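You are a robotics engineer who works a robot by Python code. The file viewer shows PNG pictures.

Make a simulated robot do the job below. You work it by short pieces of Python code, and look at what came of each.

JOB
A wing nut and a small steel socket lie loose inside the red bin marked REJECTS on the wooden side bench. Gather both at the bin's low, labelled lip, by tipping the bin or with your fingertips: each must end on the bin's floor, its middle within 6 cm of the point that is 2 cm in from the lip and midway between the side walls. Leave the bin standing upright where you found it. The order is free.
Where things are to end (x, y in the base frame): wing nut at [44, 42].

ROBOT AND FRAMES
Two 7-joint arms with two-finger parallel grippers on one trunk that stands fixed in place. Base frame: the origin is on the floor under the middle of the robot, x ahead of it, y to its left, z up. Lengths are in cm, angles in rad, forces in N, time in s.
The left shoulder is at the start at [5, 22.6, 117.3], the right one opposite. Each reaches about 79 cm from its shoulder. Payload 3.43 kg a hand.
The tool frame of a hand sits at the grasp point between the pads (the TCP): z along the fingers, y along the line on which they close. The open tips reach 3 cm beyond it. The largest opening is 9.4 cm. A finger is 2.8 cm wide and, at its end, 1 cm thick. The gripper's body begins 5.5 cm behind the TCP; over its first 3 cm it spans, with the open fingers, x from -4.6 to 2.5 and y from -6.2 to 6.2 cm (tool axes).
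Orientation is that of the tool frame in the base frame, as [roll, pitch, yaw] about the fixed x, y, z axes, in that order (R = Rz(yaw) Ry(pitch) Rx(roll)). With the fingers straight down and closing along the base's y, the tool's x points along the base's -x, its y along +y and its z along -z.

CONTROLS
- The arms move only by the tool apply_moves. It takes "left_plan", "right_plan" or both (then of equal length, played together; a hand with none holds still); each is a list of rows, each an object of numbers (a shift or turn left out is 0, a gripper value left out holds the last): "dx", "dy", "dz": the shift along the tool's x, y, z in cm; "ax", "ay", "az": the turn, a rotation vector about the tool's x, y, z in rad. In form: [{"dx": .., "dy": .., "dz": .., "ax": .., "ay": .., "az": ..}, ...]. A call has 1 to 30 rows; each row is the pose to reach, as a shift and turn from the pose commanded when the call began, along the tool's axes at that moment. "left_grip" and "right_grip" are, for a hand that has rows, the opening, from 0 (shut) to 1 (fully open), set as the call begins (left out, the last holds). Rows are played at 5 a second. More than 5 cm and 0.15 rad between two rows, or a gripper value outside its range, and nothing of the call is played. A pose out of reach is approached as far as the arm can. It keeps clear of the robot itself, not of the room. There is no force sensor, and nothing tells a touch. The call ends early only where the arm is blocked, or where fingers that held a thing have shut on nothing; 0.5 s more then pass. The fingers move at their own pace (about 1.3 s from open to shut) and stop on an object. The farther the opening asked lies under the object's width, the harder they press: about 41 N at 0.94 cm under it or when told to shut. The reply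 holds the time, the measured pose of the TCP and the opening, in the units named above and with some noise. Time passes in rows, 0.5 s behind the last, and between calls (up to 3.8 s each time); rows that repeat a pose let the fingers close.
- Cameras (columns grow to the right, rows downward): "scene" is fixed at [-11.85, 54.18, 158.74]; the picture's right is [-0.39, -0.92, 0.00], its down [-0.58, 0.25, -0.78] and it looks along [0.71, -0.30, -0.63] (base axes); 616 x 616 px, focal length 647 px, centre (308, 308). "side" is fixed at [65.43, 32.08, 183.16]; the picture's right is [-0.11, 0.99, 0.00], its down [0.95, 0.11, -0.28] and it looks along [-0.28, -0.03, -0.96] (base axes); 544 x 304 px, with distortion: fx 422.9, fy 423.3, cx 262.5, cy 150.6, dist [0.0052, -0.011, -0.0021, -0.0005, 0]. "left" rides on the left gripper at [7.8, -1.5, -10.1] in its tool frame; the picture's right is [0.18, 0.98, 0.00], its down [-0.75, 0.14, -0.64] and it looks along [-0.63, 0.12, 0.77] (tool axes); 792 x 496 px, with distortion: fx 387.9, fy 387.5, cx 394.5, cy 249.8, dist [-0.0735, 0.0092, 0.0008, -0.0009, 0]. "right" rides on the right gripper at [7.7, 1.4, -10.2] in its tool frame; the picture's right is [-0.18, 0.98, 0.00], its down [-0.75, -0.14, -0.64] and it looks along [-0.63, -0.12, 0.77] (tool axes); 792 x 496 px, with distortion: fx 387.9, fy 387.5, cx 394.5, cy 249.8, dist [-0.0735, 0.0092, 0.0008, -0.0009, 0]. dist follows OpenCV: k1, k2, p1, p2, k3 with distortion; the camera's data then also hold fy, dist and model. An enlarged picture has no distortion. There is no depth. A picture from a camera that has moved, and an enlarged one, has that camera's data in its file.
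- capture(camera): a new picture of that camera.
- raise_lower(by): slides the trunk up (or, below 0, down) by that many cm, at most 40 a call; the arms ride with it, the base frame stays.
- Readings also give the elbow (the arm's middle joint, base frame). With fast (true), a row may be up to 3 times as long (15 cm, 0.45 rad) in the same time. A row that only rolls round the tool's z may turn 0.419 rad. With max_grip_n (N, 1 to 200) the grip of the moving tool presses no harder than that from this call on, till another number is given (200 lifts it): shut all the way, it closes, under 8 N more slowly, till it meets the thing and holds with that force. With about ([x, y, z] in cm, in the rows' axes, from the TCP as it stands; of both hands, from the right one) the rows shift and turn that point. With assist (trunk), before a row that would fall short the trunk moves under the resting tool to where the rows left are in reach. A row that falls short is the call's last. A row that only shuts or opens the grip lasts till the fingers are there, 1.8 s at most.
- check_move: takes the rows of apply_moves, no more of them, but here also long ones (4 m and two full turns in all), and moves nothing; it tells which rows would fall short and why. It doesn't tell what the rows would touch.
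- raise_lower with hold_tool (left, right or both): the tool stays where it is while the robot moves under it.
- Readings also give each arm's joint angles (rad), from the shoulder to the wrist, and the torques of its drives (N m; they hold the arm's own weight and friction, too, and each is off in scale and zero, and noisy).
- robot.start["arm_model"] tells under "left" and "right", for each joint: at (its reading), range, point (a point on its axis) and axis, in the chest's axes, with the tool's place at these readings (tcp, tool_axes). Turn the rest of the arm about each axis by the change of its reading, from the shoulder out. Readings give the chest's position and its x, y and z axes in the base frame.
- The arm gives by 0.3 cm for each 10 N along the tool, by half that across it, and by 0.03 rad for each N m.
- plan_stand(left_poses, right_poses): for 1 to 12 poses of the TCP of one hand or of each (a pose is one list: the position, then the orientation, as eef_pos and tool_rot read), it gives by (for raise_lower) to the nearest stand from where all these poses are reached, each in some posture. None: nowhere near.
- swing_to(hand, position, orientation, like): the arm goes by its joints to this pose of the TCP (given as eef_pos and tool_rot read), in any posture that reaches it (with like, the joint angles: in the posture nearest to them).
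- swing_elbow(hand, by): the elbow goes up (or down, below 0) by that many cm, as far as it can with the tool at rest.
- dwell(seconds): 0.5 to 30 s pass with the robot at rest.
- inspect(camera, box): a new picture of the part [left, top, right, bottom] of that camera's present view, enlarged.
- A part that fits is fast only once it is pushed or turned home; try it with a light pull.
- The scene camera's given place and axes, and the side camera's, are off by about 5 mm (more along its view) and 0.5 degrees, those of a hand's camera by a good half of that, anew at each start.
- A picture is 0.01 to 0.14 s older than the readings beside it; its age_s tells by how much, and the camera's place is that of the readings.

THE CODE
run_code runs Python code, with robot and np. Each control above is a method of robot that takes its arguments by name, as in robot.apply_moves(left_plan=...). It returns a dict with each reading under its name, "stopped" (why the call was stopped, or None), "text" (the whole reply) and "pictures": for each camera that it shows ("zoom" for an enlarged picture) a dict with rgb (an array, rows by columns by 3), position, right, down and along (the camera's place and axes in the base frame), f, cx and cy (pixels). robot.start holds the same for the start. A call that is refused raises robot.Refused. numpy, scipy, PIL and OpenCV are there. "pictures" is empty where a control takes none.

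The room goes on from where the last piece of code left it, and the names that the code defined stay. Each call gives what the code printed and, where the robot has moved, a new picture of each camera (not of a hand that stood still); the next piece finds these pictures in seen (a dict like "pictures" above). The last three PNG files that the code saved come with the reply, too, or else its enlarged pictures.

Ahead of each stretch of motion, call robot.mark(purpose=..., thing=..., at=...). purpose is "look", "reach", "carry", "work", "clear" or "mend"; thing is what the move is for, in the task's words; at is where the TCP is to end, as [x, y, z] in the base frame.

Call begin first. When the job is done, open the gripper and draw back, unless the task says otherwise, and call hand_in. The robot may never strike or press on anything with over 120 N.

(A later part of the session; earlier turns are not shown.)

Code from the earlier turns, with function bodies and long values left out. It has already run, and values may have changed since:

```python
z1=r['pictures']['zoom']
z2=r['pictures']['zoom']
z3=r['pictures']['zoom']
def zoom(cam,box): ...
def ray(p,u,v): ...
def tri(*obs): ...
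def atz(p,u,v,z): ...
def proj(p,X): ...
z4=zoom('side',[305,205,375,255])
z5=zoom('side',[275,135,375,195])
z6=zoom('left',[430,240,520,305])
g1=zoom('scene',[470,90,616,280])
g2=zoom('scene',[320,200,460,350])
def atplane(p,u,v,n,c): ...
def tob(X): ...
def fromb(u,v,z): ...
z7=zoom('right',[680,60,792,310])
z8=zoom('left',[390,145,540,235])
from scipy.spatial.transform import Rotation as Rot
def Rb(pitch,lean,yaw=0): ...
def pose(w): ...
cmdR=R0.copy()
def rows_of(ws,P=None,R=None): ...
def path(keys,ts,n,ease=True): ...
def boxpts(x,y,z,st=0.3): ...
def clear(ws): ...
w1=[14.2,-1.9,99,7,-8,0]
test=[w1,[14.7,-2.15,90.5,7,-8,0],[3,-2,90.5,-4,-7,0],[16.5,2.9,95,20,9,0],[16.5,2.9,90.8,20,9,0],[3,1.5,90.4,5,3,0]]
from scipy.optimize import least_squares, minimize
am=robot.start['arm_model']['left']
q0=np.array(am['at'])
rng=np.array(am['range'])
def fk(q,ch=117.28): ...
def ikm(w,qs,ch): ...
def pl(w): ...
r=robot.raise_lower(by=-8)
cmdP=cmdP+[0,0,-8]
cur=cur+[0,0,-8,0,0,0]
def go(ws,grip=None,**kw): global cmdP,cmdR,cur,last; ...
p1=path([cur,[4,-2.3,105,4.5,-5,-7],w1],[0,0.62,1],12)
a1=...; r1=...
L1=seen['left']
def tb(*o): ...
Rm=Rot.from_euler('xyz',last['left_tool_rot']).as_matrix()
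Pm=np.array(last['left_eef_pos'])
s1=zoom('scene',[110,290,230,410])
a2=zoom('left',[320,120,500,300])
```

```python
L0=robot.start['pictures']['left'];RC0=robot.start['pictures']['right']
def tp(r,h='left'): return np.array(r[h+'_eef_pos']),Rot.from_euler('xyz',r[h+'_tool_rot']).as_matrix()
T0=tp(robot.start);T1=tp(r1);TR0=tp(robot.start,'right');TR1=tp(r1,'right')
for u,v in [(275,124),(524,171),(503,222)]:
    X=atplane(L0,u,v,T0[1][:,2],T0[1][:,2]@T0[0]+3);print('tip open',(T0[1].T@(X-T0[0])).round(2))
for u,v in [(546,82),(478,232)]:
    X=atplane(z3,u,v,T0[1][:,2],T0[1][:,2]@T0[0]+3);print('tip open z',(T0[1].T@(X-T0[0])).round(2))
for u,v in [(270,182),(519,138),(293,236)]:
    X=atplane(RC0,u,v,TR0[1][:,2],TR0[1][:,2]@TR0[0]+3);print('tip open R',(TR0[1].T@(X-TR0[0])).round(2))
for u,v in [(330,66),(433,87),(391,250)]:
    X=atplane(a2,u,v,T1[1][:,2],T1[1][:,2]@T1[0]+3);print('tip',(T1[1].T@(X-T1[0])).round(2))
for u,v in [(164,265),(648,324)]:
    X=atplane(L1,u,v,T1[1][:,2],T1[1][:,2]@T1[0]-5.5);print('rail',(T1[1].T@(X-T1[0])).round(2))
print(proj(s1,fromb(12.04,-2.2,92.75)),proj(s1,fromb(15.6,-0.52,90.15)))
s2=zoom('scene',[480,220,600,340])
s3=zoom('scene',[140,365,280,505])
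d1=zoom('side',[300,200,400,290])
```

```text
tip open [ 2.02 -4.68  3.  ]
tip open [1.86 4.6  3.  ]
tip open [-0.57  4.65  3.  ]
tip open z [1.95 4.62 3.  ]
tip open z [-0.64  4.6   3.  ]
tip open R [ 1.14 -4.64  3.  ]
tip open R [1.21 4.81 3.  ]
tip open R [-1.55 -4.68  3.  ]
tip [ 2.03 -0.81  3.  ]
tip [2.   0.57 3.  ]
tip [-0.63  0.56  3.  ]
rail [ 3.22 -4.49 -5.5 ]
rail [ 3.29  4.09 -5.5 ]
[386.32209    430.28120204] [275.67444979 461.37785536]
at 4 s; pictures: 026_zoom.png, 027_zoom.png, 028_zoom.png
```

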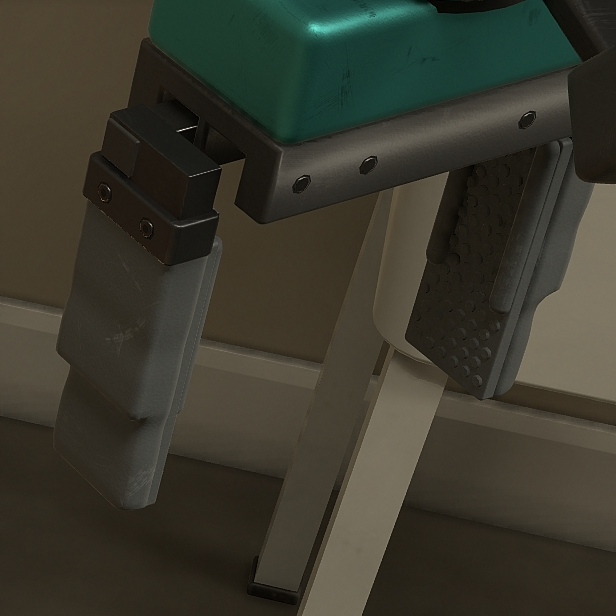

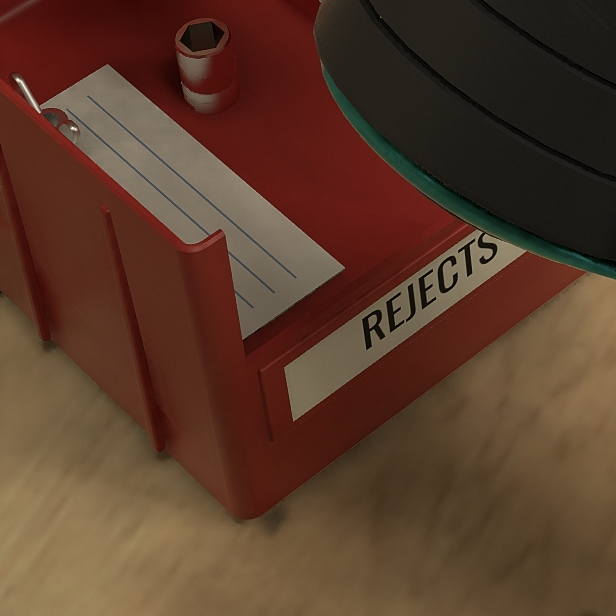

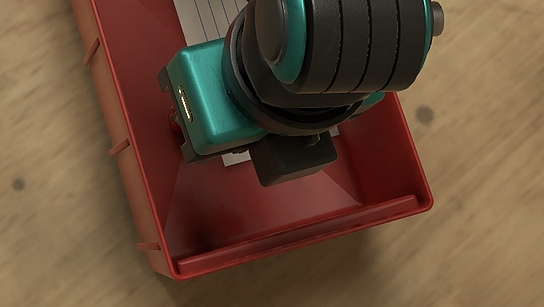

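```python
CN=['scene','side','left','right']
def corr(p,c):
    M=np.c_[p['right'],p['down'],p['along']];M2=M@Rot.from_rotvec(c[3:]).as_matrix()
    q=dict(p);q['position']=p['position']+M@c[:3];q['right'],q['down'],q['along']=M2.T;return q
W=dict(
 sock=[('side',z4,182,176),('left',z6,237,288),('scene',z2,376,334),('left',a1,268,244),('scene',s1,391,428),('scene',s3,202,37)],
 nut=[('side',z4,328,198),('left',z6,521,260),('left',a1,497,372)],
 cBR=[('side',z4,249,269),('left',z6,331,316),('left',a1,318,383),('scene',s1,279,460),('right',z7,721,259),('scene',s3,107,64)],
 cBL=[('side',z4,455,211),('left',a1,662,469)],
 cFR=[('side',z5,240,291),('left',z8,358,335),('scene',s3,344,267)],
 wB=[('side',z4,349,244),('left',z6,535,364),('left',a1,468,468),('scene',s1,173,476)],
 wF=[('side',z4,319,149),('left',z6,527,232),('left',a1,535,311)],
 l1=[('side',z4,278,238),('left',z6,404,276),('left',a1,390,366),('scene',s1,256,496)],
 lab=[('left',z8,668,133),('scene',s3,294,421)],
)
# tool points: cam, pic, pose, sign x, signed half opening, u, v
TP=[('left',a2,T1,1,-.635,330,66),('left',a2,T1,1,.635,433,87),('left',a2,T1,-1,.635,391,250),
    ('left',z3,T0,1,4.71,546,82),('left',z3,T0,-1,4.71,478,232),('left',L0,T0,1,-4.71,275,124),
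    ('right',RC0,TR0,1,-4.71,270,182),('right',z7,TR0,1,4.71,203,176),('right',RC0,TR0,-1,-4.71,293,236),
    ('scene',s1,T1,1,.635,331,289),('scene',s1,T1,1,-.635,372,258),('scene',g2,T0,1,-4.71,313,577),
    ('scene',s2,TR1,1,-4.71,481,400),('scene',s2,TR1,-1,-4.71,404,338),('scene',g1,TR0,1,-4.71,533,499),('scene',g1,TR0,-1,-4.71,483,460)]
def BA():
    global CC,WP
    names=list(W);X0=[tri(*[(p,u,v) for c,p,u,v in W[n]])[0] for n in names]
    def res(x,show=False):
        C=dict(zip(CN,x[:24].reshape(4,6)));a,e,zt=x[24:27];P=x[27:].reshape(-1,3);o=[]
        for n in CN:
            s=1 if n in('scene','side') else .6
            o+=list(C[n]/(s*np.array([.4,.4,.7,.007,.007,.007])))
        o+=[(a-1.37)/.06,e/.06,(zt-3)/.1]
        def one(c,p,u,v,X,sg,n):
            q=corr(p,C[c]);dep=(X-q['position'])@q['along'];r=(proj(q,X)-[u,v])*dep/q['f']
            if show:print(n,c,r.round(2))
            return list(r/np.hypot(sg,1.2*dep/q['f']))
        for n,X in zip(names,P):
            for c,p,u,v in W[n]: o+=one(c,p,u,v,X,0.02 if c in('scene','side') else 0.08,n)
        for c,p,T,sx,y,u,v in TP:
            o+=one(c,p,u,v,T[0]+T[1]@np.array([sx*a,y+np.sign(y)*e,zt]),0.03 if c in('left','right') else 0.09,'tool')
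        z=dict(zip(names,P[:,2]));o+=[(z['cBR']-z['cBL'])/.02,(z['cBR']-z['cFR'])/.02,(z['cBR']-z['l1'])/.02]
        return np.array(o)
    s=least_squares(res,np.r_[np.zeros(24),1.37,0,3,np.ravel(X0)],loss='soft_l1')
    CC=dict(zip(CN,s.x[:24].reshape(4,6)));WP=dict(zip(names,s.x[27:].reshape(-1,3)))
    sd=np.sqrt(np.diag(np.linalg.inv(s.jac.T@s.jac)))[27:].reshape(-1,3)
    print('cost',s.cost,len(s.fun),'max',np.abs(s.fun).max().round(1),s.x[24:27].round(2))
    for n in CN:print(n,CC[n].round(3))
    for n,d in zip(names,sd):print(n,tob(WP[n]),d.round(2))
BA()
q=corr(L1,CC['left']);qs=corr(d1,CC['side'])
print('BR',tb((corr(z1,CC['side']),226,289),(corr(z2,CC['scene']),322,44)),'BL',tb((corr(z1,CC['side']),374,248),(corr(z2,CC['scene']),34,194)))
for u,v in [(216,0),(234,150),(251,270),(792,180),(650,310)]: print('rim',tob(atz(q,u,v,102)))
for u,v,z in [(178,261,101.2),(412,197,101.2),(131,150,102),(405,130,102)]: print('ledge/rim',tob(atz(qs,u,v,z)))
print('lip',tb((corr(z5,CC['side']),385,97),(corr(s3,CC['scene']),246,355)))
```

```text
cost 20.393938524533294 128 max 6.1 [1.35 0.06 2.99]
scene [-0.276 -0.258 -0.421  0.    -0.001  0.008]
side [ 0.111  0.113  0.312 -0.005  0.002 -0.003]
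left [-0.028  0.502  0.131 -0.005  0.    -0.001]
right [ 0.302 -0.203 -0.206 -0.006 -0.026  0.007]
sock [12.56 -2.11 93.08] [0.09 0.05 0.17]
nut [14.53  2.86 91.33] [0.09 0.07 0.21]
cBR [16.1  -0.38 90.53] [0.1  0.05 0.18]
cBL [16.08  7.17 90.53] [0.09 0.08 0.18]
cFR [ 3.42 -0.41 90.54] [0.09 0.06 0.18]
wB [16.19  2.88 92.19] [0.09 0.06 0.18]
wF [12.88  2.85 92.3 ] [0.09 0.07 0.21]
l1 [15.36  0.93 90.53] [0.09 0.06 0.18]
lab [-2.19  5.58 93.51] [0.14 0.06 0.21]
BR (array([ 20.91,  -6.78, 102.4 ]), [0.03, 0.03]) BL (array([ 21.  ,   7.66, 102.3 ]), [0.03, 0.03])
rim [  8.33  -6.97 102.  ]
rim [ 12.45  -6.94 102.  ]
rim [ 18.17  -6.91 102.  ]
rim [  8.86   8.   102.  ]
rim [ 14.82   8.01 102.  ]
ledge/rim [ 20.25  -6.32 101.2 ]
ledge/rim [ 20.35   7.12 101.2 ]
ledge/rim [ 13.96  -7.18 102.  ]
ledge/rim [ 16.83   7.73 102.  ]
lip (array([-1.89,  6.57, 97.02]), [0.02, 0.02])
at 4 s; pictures: none, as the robot has not moved
```

```python
W['cBR']=[o for o in W['cBR'] if o[0]!='right']
BA()
walls=dict(right=((-2,21),(-7,-6.65),(90,102.4)),left=((-2,21),(7.5,7.9),(90,102.4)),back=((20.7,21.1),(-7,7.8),(90,102.4)),ledge=((20.0,21),(-7,7.8),(99.5,101.6)),lip=((-2.4,-1.6),(-7,7.8),(90,97.1)),flR=((-2.1,-1.6),(-7,-5.5),(90,102.4)),flL=((-2.1,-1.6),(6.4,7.8),(90,102.4)))
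S=tob(WP['sock']);FZ=WP['cBR'][2]
w2=[S[0]+2.7,S[1],FZ+0.8,3,-7,0]
p2=path([cur,[S[0]+2.55,S[1],FZ+4,5,-7.5,0],w2],[0,.55,1],7)
print(S,FZ,clear(p2))
if abs(FZ-90.5)<0.25 and clear(p2)[0][1]>0.5:
    robot.mark(purpose='reach',thing='small steel socket',at=list(map(float,pose(w2)[0])))
    r2=go(p2);T2=tp(r2)
    b1=zoom('left',[320,0,680,226])
    b2=zoom('scene',[110,310,230,430])
    b3=zoom('side',[300,200,400,290])
```

```text
cost 11.294136264659755 126 max 2.0 [1.35 0.06 3.02]
scene [-0.266 -0.223 -0.398  0.001 -0.001  0.008]
side [ 0.102  0.11   0.281 -0.005  0.002 -0.003]
left [-0.022  0.484  0.146 -0.006 -0.    -0.002]
right [-0.083 -0.096 -0.252  0.001 -0.001  0.002]
sock [12.58 -2.13 93.03] [0.09 0.05 0.17]
nut [14.55  2.84 91.28] [0.09 0.07 0.21]
cBR [16.13 -0.4  90.48] [0.1  0.05 0.18]
cBL [16.1   7.16 90.48] [0.09 0.08 0.18]
cFR [ 3.44 -0.42 90.48] [0.09 0.06 0.18]
wB [16.22  2.86 92.14] [0.09 0.06 0.18]
wF [12.9   2.84 92.24] [0.09 0.07 0.21]
l1 [15.39  0.91 90.48] [0.09 0.06 0.18]
lab [-2.18  5.57 93.46] [0.14 0.06 0.21]
[12.58 -2.13 93.03] 90.47772150841338 [(('box', 'ledge'), 0.57), (('body', 'right'), 0.71), (('box', 'back'), 1.27), (('fing', 'right'), 2.32)]
stopped None err [-0.01 -0.08  0.17] [-0.001  0.001  0.002] tip [15.24 -2.2  91.45] w 1.27
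[-1.162, 2.545, 0.38, 0.661, 2.667, -1.293, 0.087] [14.4, 2.02, 1.99, -2.72, -0.03, 0.21, 0.06] [0.02, 0.02, 109.4]
at 6 s; pictures: scene, left, side, 030_zoom.png, 031_zoom.png, 032_zoom.png
```

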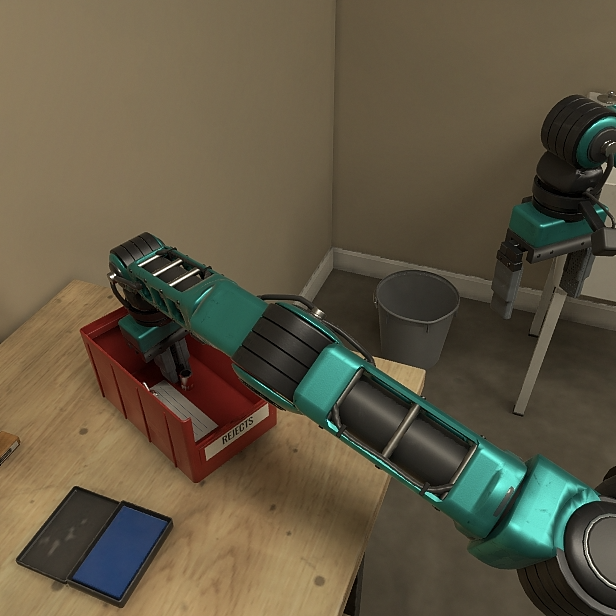

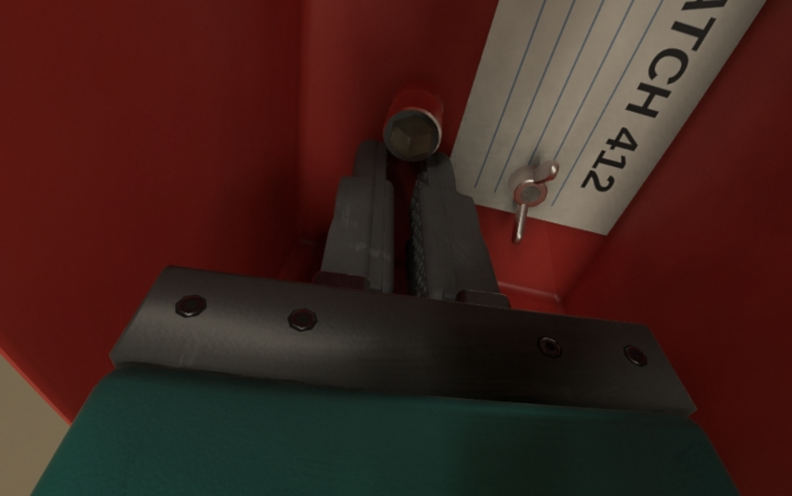

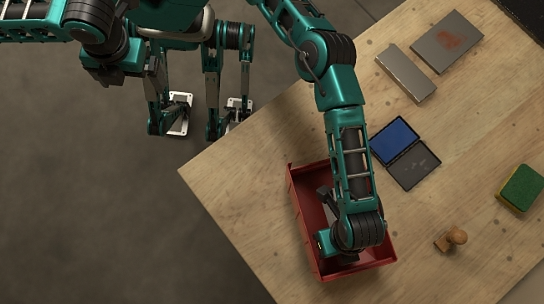

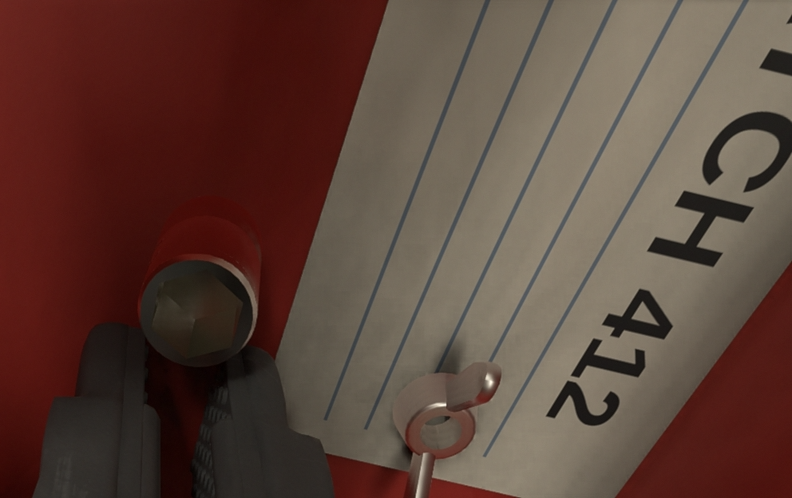

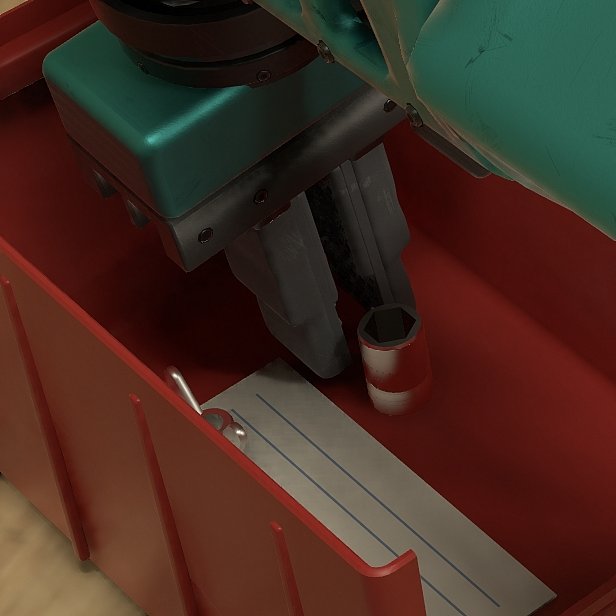

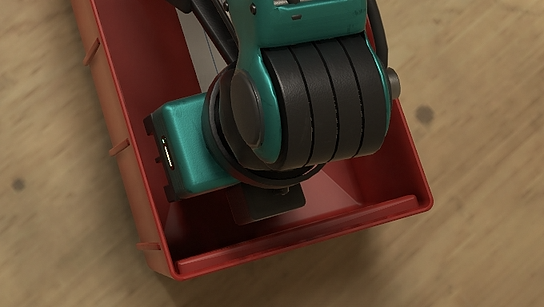

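```python
W['sock'].append(('left',b1,197,313));W['nut'].append(('left',b1,440,430));W['l1'].append(('left',b1,326,419));W['wF'].append(('left',b1,487,378))
BA()
FZ=WP['cBR'][2]
w3=[2.9,-2.25,FZ+0.65,-2,-7,0]
p3=path([cur,[13.8,-2.13,FZ+0.65,0.5,-7,0],[11.5,-2.15,FZ+0.65,-2,-7,0],w3],[0,1.48,3.78,12.38],15)
print(clear(p3));c=robot.check_move(left_plan=rows_of(p3))['text'];print(c)
if 'every row' in c and abs(FZ-90.5)<0.3:
    robot.mark(purpose='work',thing='small steel socket',at=list(map(float,pose(w3)[0])))
    r3=go(p3);T3=tp(r3)
    c1=zoom('left',[320,50,680,276])
    c2=zoom('scene',[130,350,280,500])
    c3=zoom('side',[270,135,420,290])
```

```text
cost 15.502593528486875 134 max 2.1 [1.35 0.05 3.04]
scene [-0.274 -0.203 -0.405  0.001 -0.001  0.009]
side [ 0.136  0.122  0.362 -0.005  0.002 -0.003]
left [-0.044  0.426  0.207 -0.008  0.001 -0.001]
right [-0.083 -0.106 -0.218  0.001 -0.001  0.002]
sock [12.59 -2.09 93.1 ] [0.09 0.05 0.17]
nut [14.55  2.86 91.4 ] [0.08 0.07 0.21]
cBR [16.13 -0.38 90.56] [0.09 0.06 0.17]
cBL [16.11  7.16 90.55] [0.09 0.08 0.17]
cFR [ 3.45 -0.39 90.56] [0.08 0.06 0.17]
wB [16.22  2.88 92.21] [0.09 0.06 0.18]
wF [12.91  2.84 92.35] [0.08 0.07 0.2 ]
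l1 [15.39  0.94 90.56] [0.09 0.06 0.17]
lab [-2.14  5.58 93.48] [0.13 0.06 0.21]
[(('body', 'right'), 0.6), (('box', 'ledge'), 0.85), (('cam', 'flR'), 1.35), (('box', 'back'), 1.55)]
every row is in reach
stopped None err [ 0.04 -0.   -0.08] [-0.003 -0.003  0.002] tip [ 2.94 -2.28 91.13] w 1.27
[-0.733, 2.234, 0.375, 1.456, 2.272, -1.18, 0.471] [10.16, 4.82, 3.95, -1.64, 0.11, 0.05, 0.06] [-0.06, -0.01, 109.2]
at 10 s; pictures: scene, left, side, 036_zoom.png, 037_zoom.png, 038_zoom.png
```

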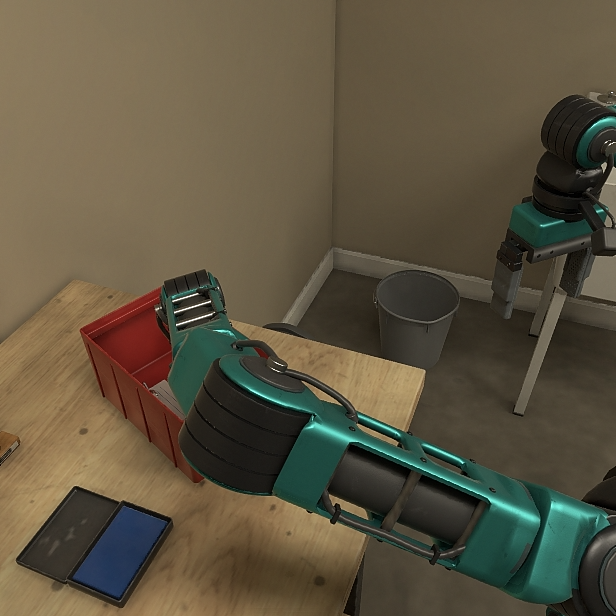

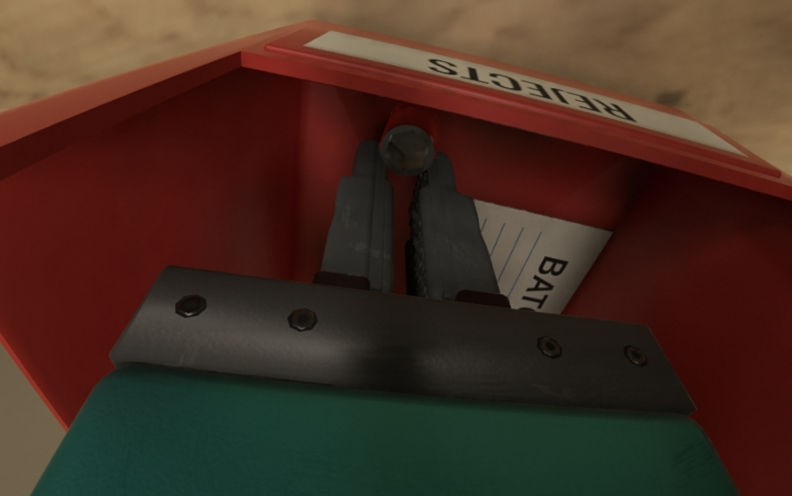

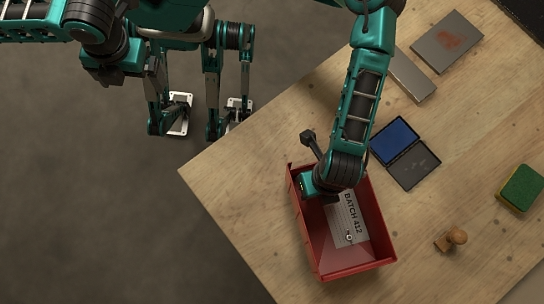

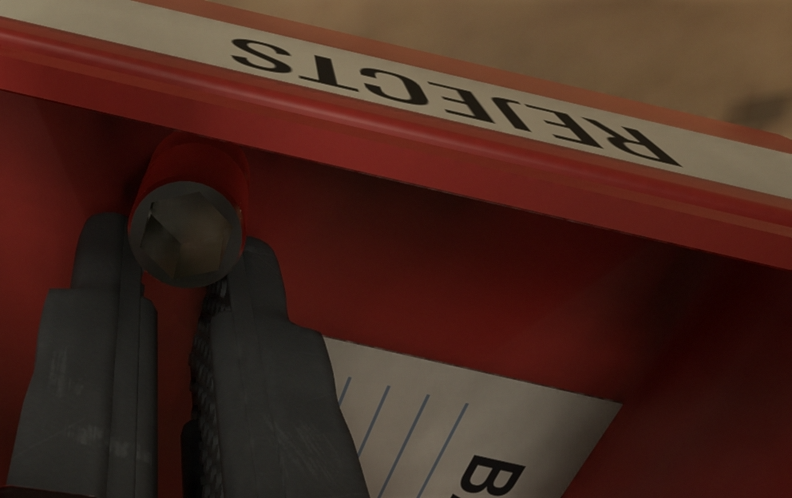

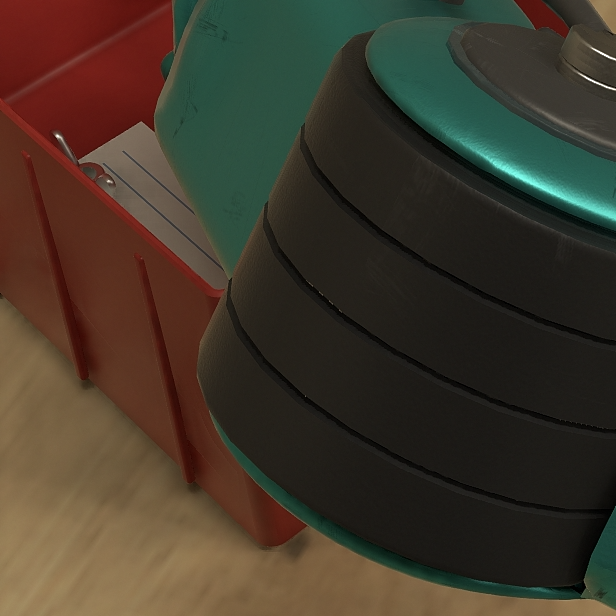

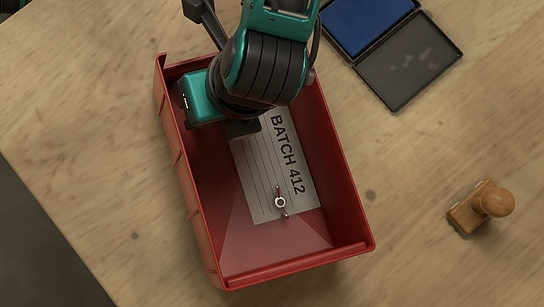

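```python
print('socket',tob(atz(corr(c1,CC['left']),187,233,93.1)))
W['cFL']=[('left',c1,622,403),('side',z5,405,248)]
BA()
N=tob(WP['nut'])
w4=[17.2,N[1],93.9,16,7,0]
p4=path([cur,[5.2,-2.0,92.0,0,-6,0],[11,1.0,94.3,8,2,0],w4],[0,2.6,9.3,16],9)
print(clear(p4));c=robot.check_move(left_plan=rows_of(list(p4)+[[17.3,N[1],91.3,16,7,0]]))['text'];print(c)
if 'every row' in c and clear(p4)[0][1]>0.5:
    robot.mark(purpose='reach',thing='wing nut',at=list(map(float,pose(w4)[0])))
    r4=go(p4);T4=tp(r4)
    e1=zoom('left',[290,20,560,190])
    e2=zoom('scene',[100,310,220,430])
    e3=zoom('side',[270,135,420,290])
```

```text
socket [ 0.84 -2.01 93.1 ]
cost 16.03407941105282 138 max 2.2 [1.35 0.05 3.03]
scene [-0.282 -0.19  -0.401  0.001 -0.001  0.009]
side [ 0.107  0.142  0.21  -0.004  0.003 -0.001]
left [-0.048  0.423  0.216 -0.008  0.001 -0.   ]
right [-0.083 -0.104 -0.219  0.001 -0.001  0.002]
sock [12.57 -2.09 93.14] [0.08 0.05 0.17]
nut [14.54  2.86 91.43] [0.08 0.07 0.2 ]
cBR [16.11 -0.38 90.59] [0.09 0.06 0.17]
cBL [16.1   7.17 90.59] [0.09 0.08 0.17]
cFR [ 3.43 -0.38 90.6 ] [0.08 0.06 0.17]
wB [16.21  2.88 92.24] [0.09 0.06 0.17]
wF [12.9   2.84 92.39] [0.08 0.07 0.2 ]
l1 [15.37  0.94 90.59] [0.08 0.06 0.17]
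lab [-2.14  5.58 93.51] [0.13 0.06 0.21]
cFL [ 3.42  7.19 90.42] [0.08 0.11 0.24]
[(('body', 'right'), 0.61), (('body', 'left'), 0.73), (('cam', 'flR'), 1.45), (('box', 'back'), 1.57)]
every row is in reach
stopped None err [0.   0.08 0.06] [ 0.001  0.002 -0.004] tip [17.23  2.94 93.96] w 1.27
[-0.986, 2.436, 0.436, 0.949, 2.161, -1.087, 0.314] [13.03, 3.54, 2.73, -2.36, -0.19, 0.38, 0.08] [-0.06, -0.01, 109.21]
at 12 s; pictures: scene, left, side, 042_zoom.png, 043_zoom.png, 044_zoom.png
```

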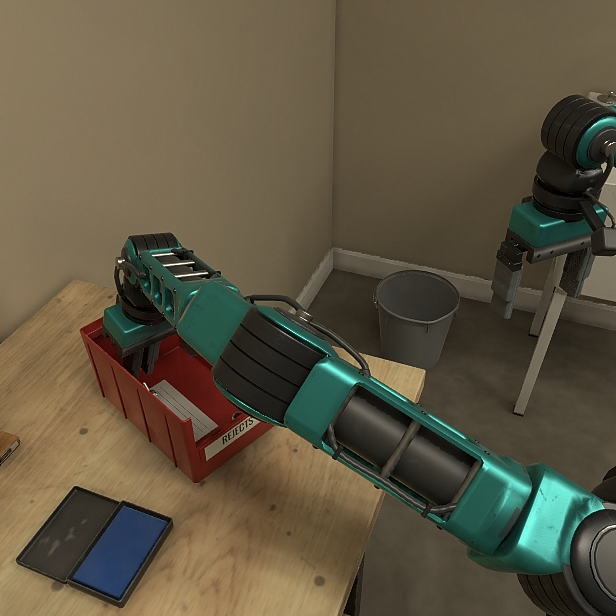

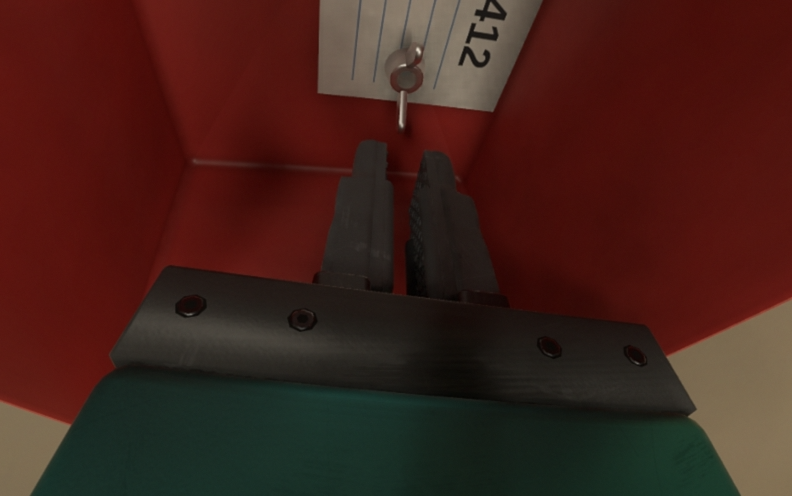

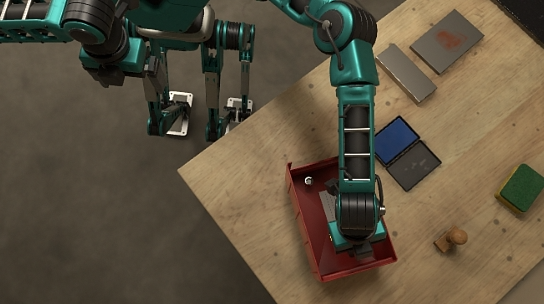

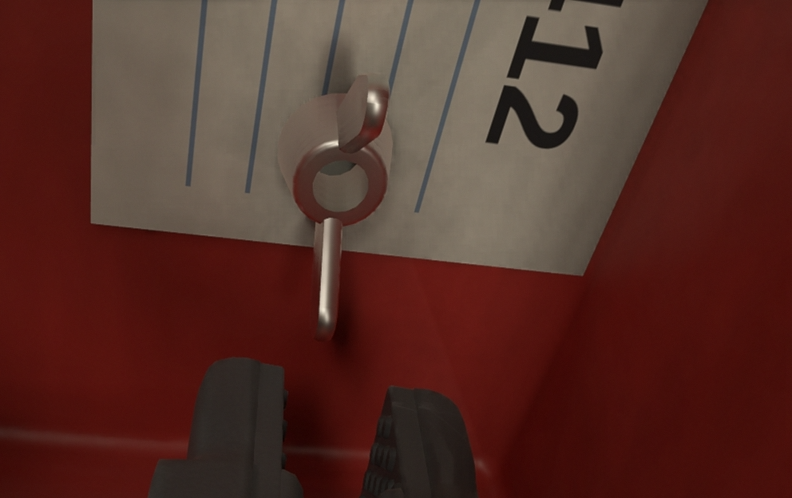

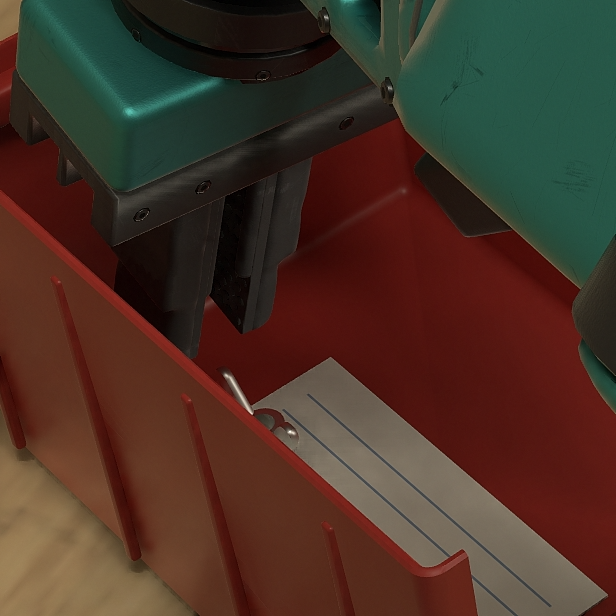

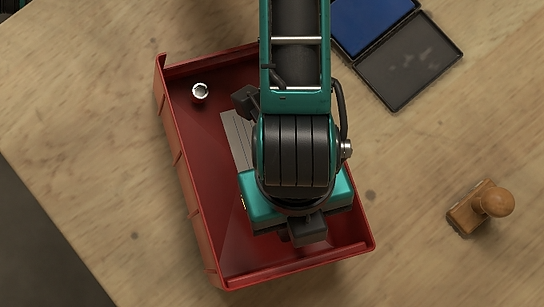

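```python
W['nut'].append(('left',e1,340,184));W['cBR'].append(('left',e1,91,223));W['cBL'].append(('left',e1,583,276));W['l1'].append(('left',e1,188,186));W['wB'].append(('left',e1,325,328));W['wF'].append(('left',e1,377,93))
TP.append(('scene',e2,T4,1,-.635,243,334))
BA()
q=corr(e1,CC['left']);FZ=WP['cBR'][2]
print('nut',tob(atz(q,340,184,WP['nut'][2])),'wing',tob(atz(q,325,328,WP['wB'][2])),'card w',np.linalg.norm(atz(q,91,223,FZ)-atz(q,583,276,FZ)))
N=tob(WP['nut'])
w5=[17.2,N[1]+0.03,FZ+0.72,16,7,0]
p5=path([cur,w5],[0,1],6)
print(clear(p5))
if abs(FZ-90.55)<0.2 and abs(N[1]-2.86)<0.15:
    robot.mark(purpose='reach',thing='wing nut',at=list(map(float,pose(w5)[0])))
    r5=go(p5,grip=0.88/9.4);T5=tp(r5)
    f1=zoom('left',[290,50,560,220])
    f2=zoom('scene',[120,350,190,420])
```

```text
cost 24.646303019233102 152 max 2.4 [1.36 0.07 2.86]
scene [-0.212 -0.255 -0.566  0.002 -0.002  0.009]
side [ 0.095  0.084  0.028 -0.003  0.003 -0.003]
left [-0.087  0.576 -0.085 -0.007  0.003 -0.   ]
right [-0.082  0.001 -0.405  0.    -0.001  0.002]
sock [12.49 -2.02 93.41] [0.09 0.05 0.18]
nut [14.46  2.93 91.73] [0.09 0.07 0.2 ]
cBR [16.03 -0.3  90.88] [0.09 0.05 0.17]
cBL [16.01  7.25 90.88] [0.09 0.08 0.17]
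cFR [ 3.35 -0.31 90.89] [0.08 0.06 0.17]
wB [16.12  2.96 92.53] [0.09 0.06 0.18]
wF [12.81  2.93 92.63] [0.08 0.07 0.2 ]
l1 [15.29  1.01 90.88] [0.09 0.05 0.17]
lab [-2.23  5.65 93.79] [0.14 0.06 0.21]
cFL [ 3.34  7.24 90.74] [0.08 0.11 0.25]
nut [14.49  3.02 91.73] wing [16.2   3.08 92.53] card w 7.587522652354984
[(('body', 'left'), 0.63), (('box', 'ledge'), 0.72), (('box', 'back'), 1.42), (('fing', 'back'), 2.15)]
at 12 s; pictures: none, as the robot has not moved
```

```python
LP={id(p):k for k,ps in dict(T0=[L0,z3,z6,z8],T1=[L1,a1,a2],T2=[b1],T3=[c1],T4=[e1]).items() for p in ps}
TT=dict(T0=T0,T1=T1,T2=T2,T3=T3,T4=T4,TR0=TR0,TR1=TR1)
mp=[];mr=[]
for p,T in [(L0,T0),(L1,T1),(a1,T1),(a2,T1),(b1,T2),(c1,T3),(e1,T4)]:
    mp.append(T[1].T@(p['position']-T[0]));mr.append(T[1].T@np.c_[p['right'],p['down'],p['along']]);print(mp[-1].round(2),mr[-1][:,2].round(4))
MP=np.mean(mp,0);MR=Rot.from_matrix(mr).mean().as_matrix()
def BA2(ref,sp=0.12,show=False):
    global CC,WP,TC
    names=list(W);X0=[tri(*[(p,u,v) for c,p,u,v in W[n]])[0] for n in names];tn=list(TT);nt=len(tn)
    def unpack(x):
        C=dict(zip(CN,x[:24].reshape(4,6)));D=x[27:27+6*nt].reshape(-1,6)
        Tc={k:(TT[k][0]+d[:3],Rot.from_rotvec(d[3:]).as_matrix()@TT[k][1]) for k,d in zip(tn,D)}
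        return C,D,Tc,x[27+6*nt:].reshape(-1,3)
    def res(x,show=False):
        C,D,Tc,P=unpack(x);a,e,zt=x[24:27];o=[]
        for n in CN:
            s=1 if n in('scene','side') else .6
            o+=list(C[n]/(s*np.array([.4,.4,.7,.007,.007,.007])))
        o+=[(a-1.37)/.06,e/.06,(zt-3)/.07]+list((D/np.array([sp]*3+[.003]*3)).ravel())
        def one(c,p,u,v,X,n,px):
            if c=='left':
                T=Tc[LP[id(p)]];p=dict(p);p['position']=T[0]+T[1]@MP;p['right'],p['down'],p['along']=(T[1]@MR).T
            q=corr(p,C[c]);dep=(X-q['position'])@q['along'];r=(proj(q,X)-[u,v])*dep/q['f']
            if show:print(n,c,r.round(2),end='; ')
            return list(r/np.hypot(px,1.2*dep/q['f']))
        for n,X in zip(names,P):
            for c,p,u,v in W[n]: o+=one(c,p,u,v,X,n,0.07 if n[0]=='w' else 0.015)
        for c,p,T,sx,y,u,v in TP:
            k=[k for k in tn if TT[k] is T][0];T=Tc[k]
            o+=one(c,p,u,v,T[0]+T[1]@np.array([sx*a,y+np.sign(y)*e,zt]),k,0.04 if c in('left','right') else 0.08)
        z=dict(zip(names,P[:,2]));o+=[(z['cBR']-z[k])/.02 for k in('cBL','cFR','l1','cFL')]
        return np.array(o)
    s=least_squares(res,np.r_[np.zeros(24),1.37,0,3,np.zeros(6*nt),np.ravel(X0)],loss='soft_l1',x_scale='jac')
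    CC,D,TC,P=unpack(s.x);WP=dict(zip(names,P))
    if show:res(s.x,True);print()
    print('cost',round(s.cost,1),s.x[24:27].round(2),{n:CC[n].round(3).tolist() for n in CN})
    print({k:d[:3].round(2).tolist() for k,d in zip(tn,D)})
    dd=(TC[ref][0]+s.x[26]*TC[ref][1][:,2])-(TT[ref][0]+3*TT[ref][1][:,2])
    print('in readings of',ref,{n:tob(WP[n]-dd).tolist() for n in('nut','cBR','wB','wF')},'card',np.linalg.norm(WP['cBR']-WP['cBL']).round(2),np.linalg.norm(WP['cBR']-WP['cFR']).round(2))
BA2('T4',0.08,True);BA2('T4',0.25)
e4=zoom('scene',[120,350,180,410])
```

```text
[  7.88  -1.53 -10.08] [-0.6309  0.1169  0.767 ]
[ 7.9  -1.62 -9.98] [-0.632   0.1185  0.7659]
[ 7.9  -1.62 -9.98] [-0.632   0.1185  0.7659]
[ 7.9  -1.62 -9.98] [-0.632   0.1185  0.7659]
[ 7.71 -1.45 -9.97] [-0.6304  0.1166  0.7674]
[  7.91  -1.46 -10.17] [-0.629   0.1187  0.7682]
[  7.87  -1.47 -10.23] [-0.6317  0.1183  0.7661]
sock side [ 0.   -0.02]; sock left [-0.01  0.01]; sock scene [-0.    0.06]; sock left [-0.02 -0.  ]; sock scene [-0.03  0.01]; sock scene [0.01 0.  ]; sock left [0.01 0.  ]; nut side [0.02 0.  ]; nut left [-0.    0.01]; nut left [ 0.01 -0.  ]; nut left [-0. -0.]; nut left [-0. -0.]; cBR side [-0.02  0.01]; cBR left [ 0.01 -0.01]; cBR left [0.01 0.  ]; cBR scene [ 0.01 -0.02]; cBR scene [ 0.01 -0.01]; cBR left [-0.  0.]; cBL side [0.   0.01]; cBL left [-0.01  0.  ]; cBL left [ 0.01 -0.01]; cFR side [-0.02  0.03]; cFR left [0.02 0.01]; cFR scene [0.04 0.01]; wB side [ 0.02 -0.01]; wB left [-0.01 -0.03]; wB left [ 0.01 -0.02]; wB scene [-0.05 -0.04]; wB left [-0.02 -0.  ]; wF side [-0.02 -0.02]; wF left [ 0.   -0.06]; wF left [-0.    0.01]; wF left [ 0.03 -0.  ]; wF left [-0.04  0.07]; l1 side [ 0.01 -0.01]; l1 left [-0.01  0.  ]; l1 left [0.01 0.  ]; l1 scene [-0.    0.01]; l1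 left [-0.02 -0.  ]; l1 left [0. 0.]; lab left [-0. -0.]; lab scene [-0.01 -0.01]; cFL left [0. 0.]; cFL side [-0.01  0.  ]; T1 left [0.01 0.02]; T1 left [-0.   -0.02]; T1 left [ 0.   -0.01]; T0 left [ 0.01 -0.02]; T0 left [-0.01  0.03]; T0 left [-0.    0.03]; TR0 right [-0.03 -0.01]; TR0 right [0.01 0.02]; TR0 right [ 0.01 -0.02]; T1 scene [ 0.03 -0.02]; T1 scene [0.03 0.01]; T0 scene [-0.04 -0.03]; TR1 scene [-0.02  0.02]; TR1 scene [0.01 0.02]; TR0 scene [ 0.07 -0.04]; TR0 scene [-0.03  0.02]; T4 scene [-0.04 -0.01]; 
cost 12.1 [1.36 0.07 3.01] {'scene': [-0.224, -0.2, -0.425, 0.001, -0.002, 0.007], 'side': [0.119, 0.04, 0.109, -0.005, 0.002, -0.005], 'left': [-0.095, 0.508, -0.038, -0.004, 0.001, 0.0], 'right': [-0.058, -0.088, -0.28, 0.001, -0.001, 0.001]}
{'T0': [-0.01, -0.0, 0.0], 'T1': [0.01, 0.0, 0.0], 'T2': [-0.01, 0.0, -0.03], 'T3': [-0.0, 0.02, 0.01], 'T4': [-0.0, -0.04, -0.01], 'TR0': [0.02, 0.02, -0.02], 'TR1': [0.01, -0.02, 0.03]}
in readings of T4 {'nut': [14.51, 2.95, 91.42], 'cBR': [16.09, -0.33, 90.6], 'wB': [16.17, 2.97, 92.31], 'wF': [12.83, 2.93, 92.35]} card 7.59 12.7
cost 11.2 [1.36 0.07 3.02] {'scene': [-0.208, -0.176, -0.302, 0.001, -0.002, 0.006], 'side': [0.12, 0.048, 0.194, -0.005, 0.002, -0.004], 'left': [-0.09, 0.512, -0.018, -0.003, 0.0, -0.0], 'right': [-0.031, -0.045, -0.205, 0.001, -0.0, 0.001]}
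{'T0': [-0.02, -0.01, 0.02], 'T1': [-0.01, -0.02, -0.02], 'T2': [-0.03, -0.02, -0.07], 'T3': [-0.03, 0.01, 0.0], 'T4': [-0.04, -0.09, -0.02], 'TR0': [0.11, 0.04, -0.04], 'TR1': [0.07, -0.0, 0.07]}
in readings of T4 {'nut': [14.51, 2.95, 91.42], 'cBR': [16.09, -0.32, 90.6], 'wB': [16.17, 2.97, 92.31], 'wF': [12.83, 2.93, 92.35]} card 7.58 12.69
at 12 s; pictures: 046_zoom.png
```

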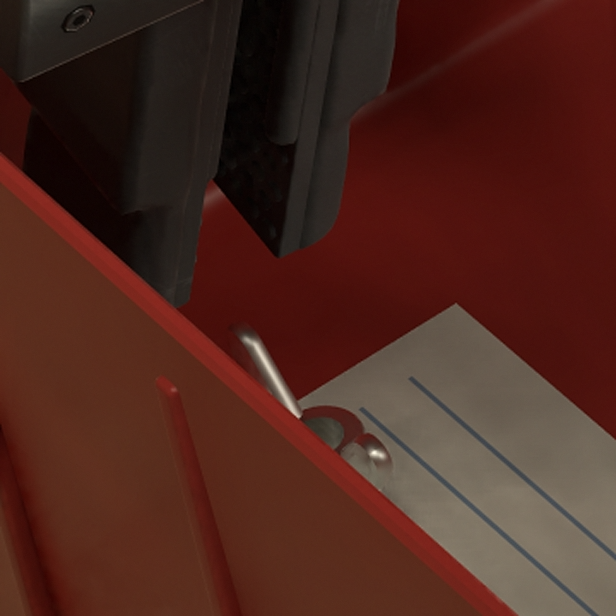

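```python
w5=[17.2,2.97,91.32,16,7.5,0]
p5=path([cur,w5],[0,1],5)
print(clear(p5))
robot.mark(purpose='reach',thing='wing nut',at=list(map(float,pose(w5)[0])))
r5=go(p5,grip=0.88/9.4);T5=tp(r5)
f1=zoom('left',[290,50,560,220])
f2=zoom('scene',[120,350,180,410])
```

```text
[(('body', 'left'), 0.69), (('box', 'ledge'), 0.72), (('box', 'back'), 1.42), (('fing', 'back'), 2.15)]
stopped None err [-0.09 -0.06  0.02] [ 0.005  0.002 -0.002] tip [17.1   2.96 91.34] w 0.94
[-1.028, 2.433, 0.431, 0.97, 2.142, -1.033, 0.339] [12.68, 3.21, 3.16, -2.82, -0.07, 0.27, 0.01] [-0.06, -0.01, 109.21]
at 13 s; pictures: scene, left, side, 048_zoom.png, 049_zoom.png
```

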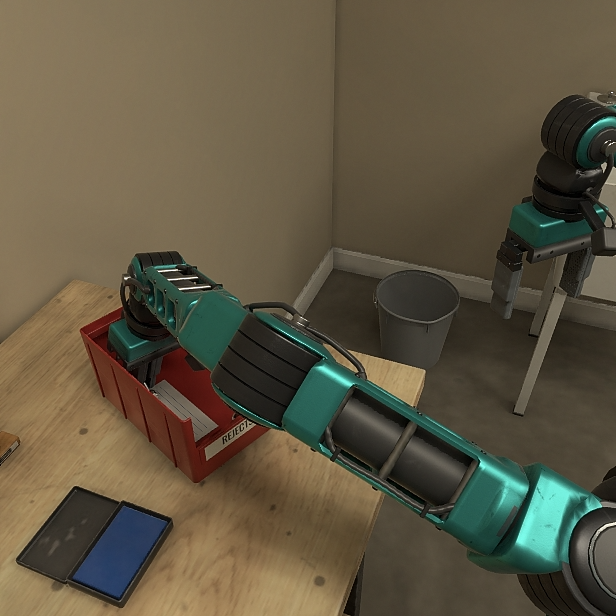

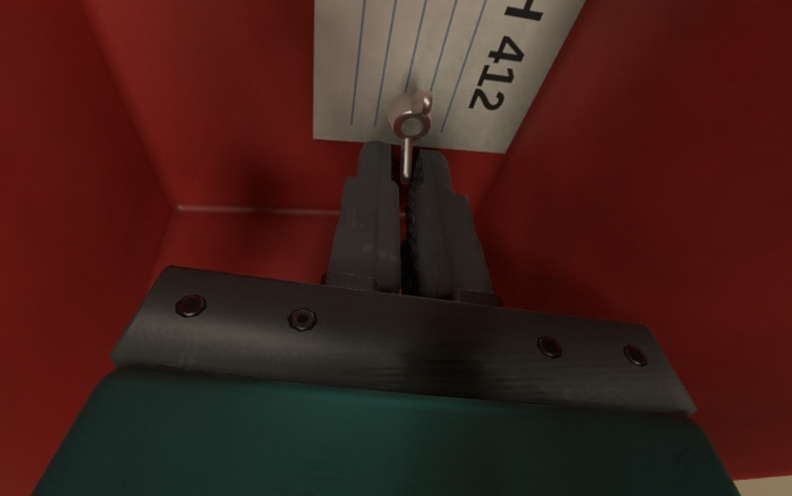

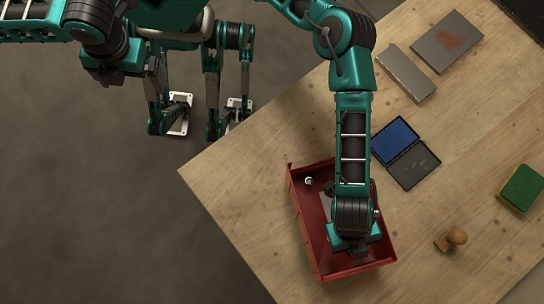

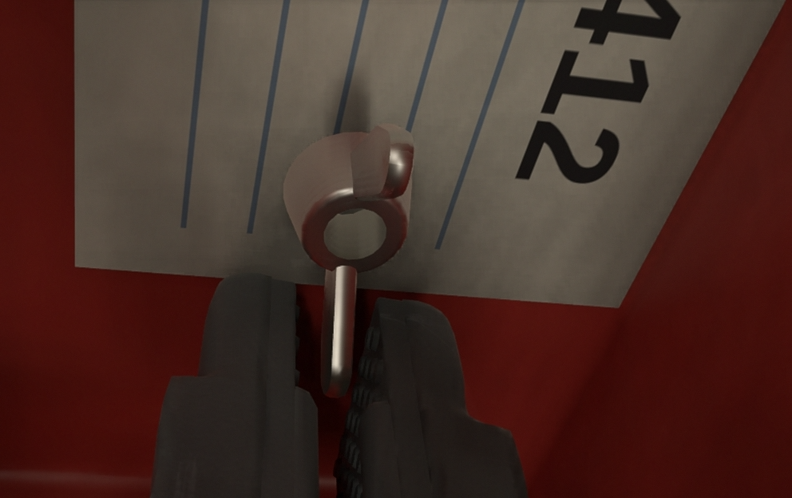

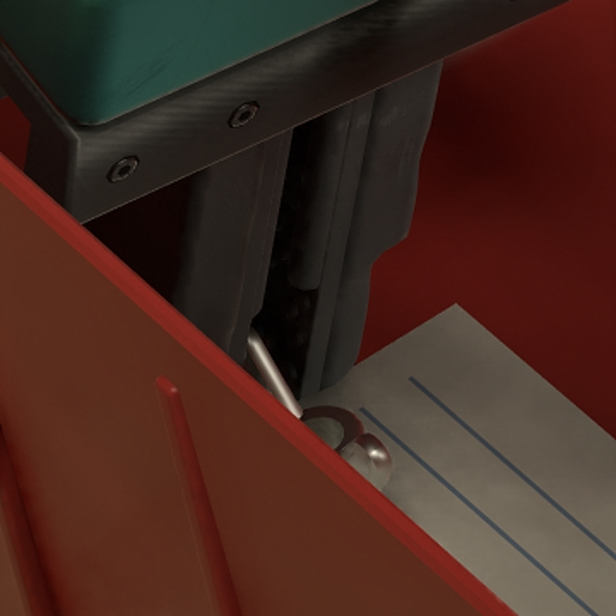

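```python
def tz(p): return 90.6+0.36+1.35*np.sin(np.radians(p))
w7=[2.5,1.1,tz(7),7,2,2]
w6=[13.0,2.55,tz(12),12,5.5,1]
p6=path([cur,w6],[0,1],6)
print(clear(p6))
robot.mark(purpose='work',thing='wing nut',at=list(map(float,pose(w7)[0])))
r6=go(p6);T6=tp(r6)
h1=zoom('left',[290,50,610,250])
h2=zoom('scene',[120,350,220,450])
print('card corners if unmoved',[proj(corr(h2,CC['scene']),WP[k]).round() for k in('cBR','cFR')],[proj(corr(h1,CC['left']),WP[k]).round() for k in('cBR','cBL')])
```

```text
[(('body', 'left'), 0.71), (('box', 'ledge'), 1.09), (('box', 'back'), 1.79), (('fing', 'left'), 2.35)]
stopped None err [-0.05 -0.11  0.13] [ 0.004 -0.003  0.   ] tip [12.93  2.48 91.37] w 0.94
[-0.894, 2.382, 0.356, 1.173, 2.143, -1.042, 0.429] [12.14, 4.08, 3.38, -2.32, -0.1, 0.2, 0.04] [-0.06, -0.01, 109.25]
card corners if unmoved [array([274., 181.]), array([606., 467.])] [array([ 74., 400.]), array([452., 434.])]
at 15 s; pictures: scene, left, side, 052_zoom.png, 053_zoom.png
```

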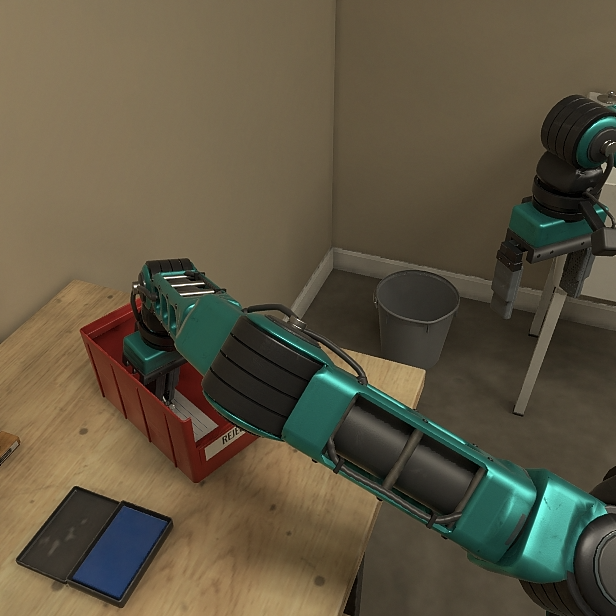

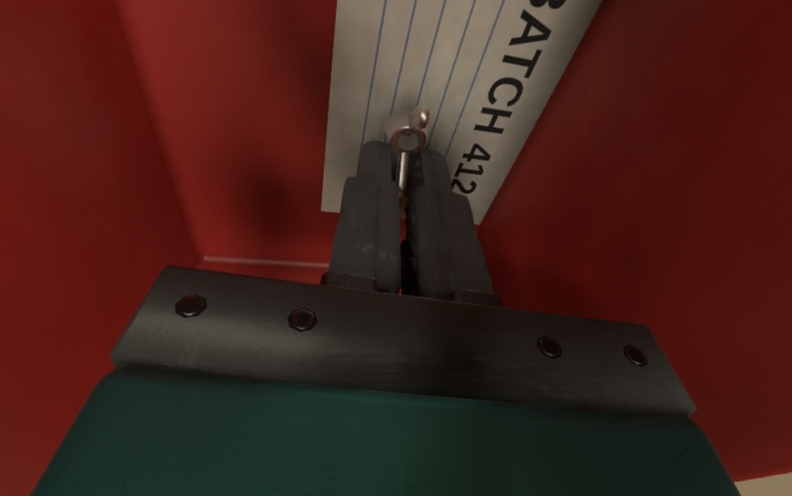

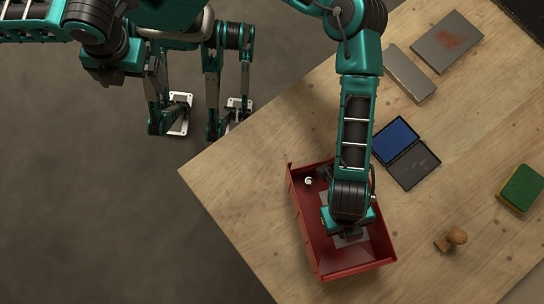

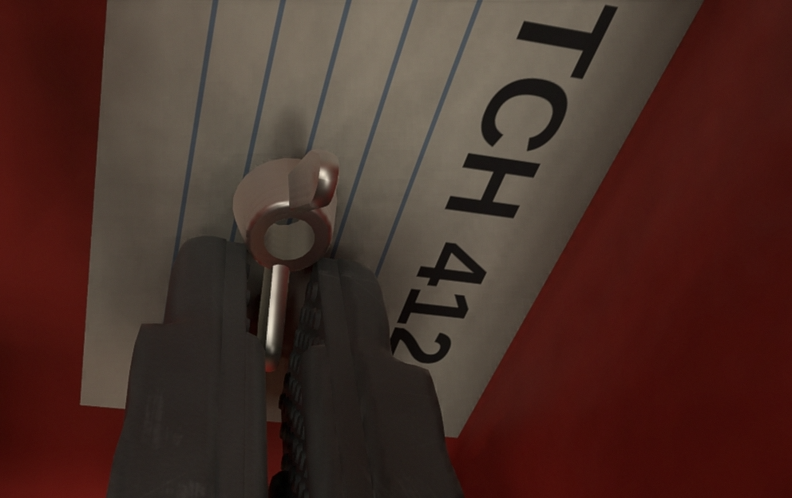

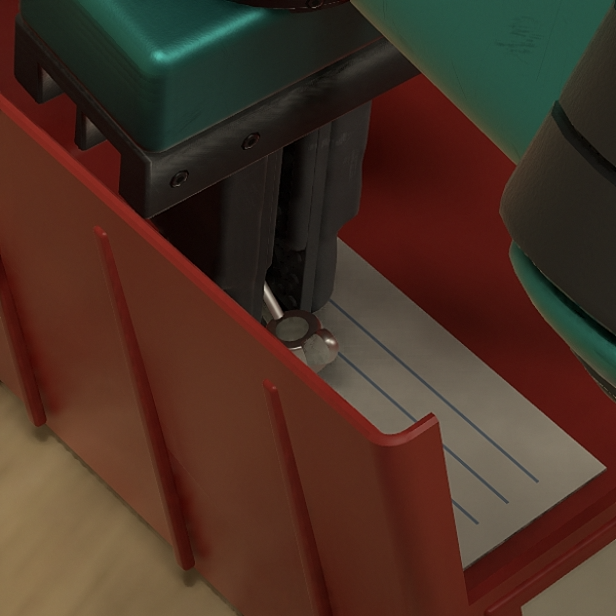

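```python
w7=[2.75,0.9,tz(7)-0.02,7,2,3]
p7=path([cur,w7],[0,1],12)
print(clear(p7))
robot.mark(purpose='work',thing='wing nut',at=list(map(float,pose(w7)[0])))
r7=go(p7);T7=tp(r7)
i1=zoom('left',[250,50,570,250])
i2=zoom('side',[270,135,420,290])
```

```text
[(('body', 'left'), 0.99), (('body', 'flR'), 1.19), (('body', 'flL'), 1.26), (('fing', 'lip'), 2.1)]
stopped None err [ 0.04  0.05 -0.01] [-0.002 -0.004  0.   ] tip [ 2.82  0.92 91.09] w 0.94
[-0.569, 2.272, 0.188, 1.635, 2.07, -1.031, 0.672] [9.02, 5.97, 4.11, -2.02, 0.0, 0.06, -0.03] [-0.05, -0.02, 109.18]
at 17 s; pictures: scene, left, side, 056_zoom.png, 057_zoom.png
```

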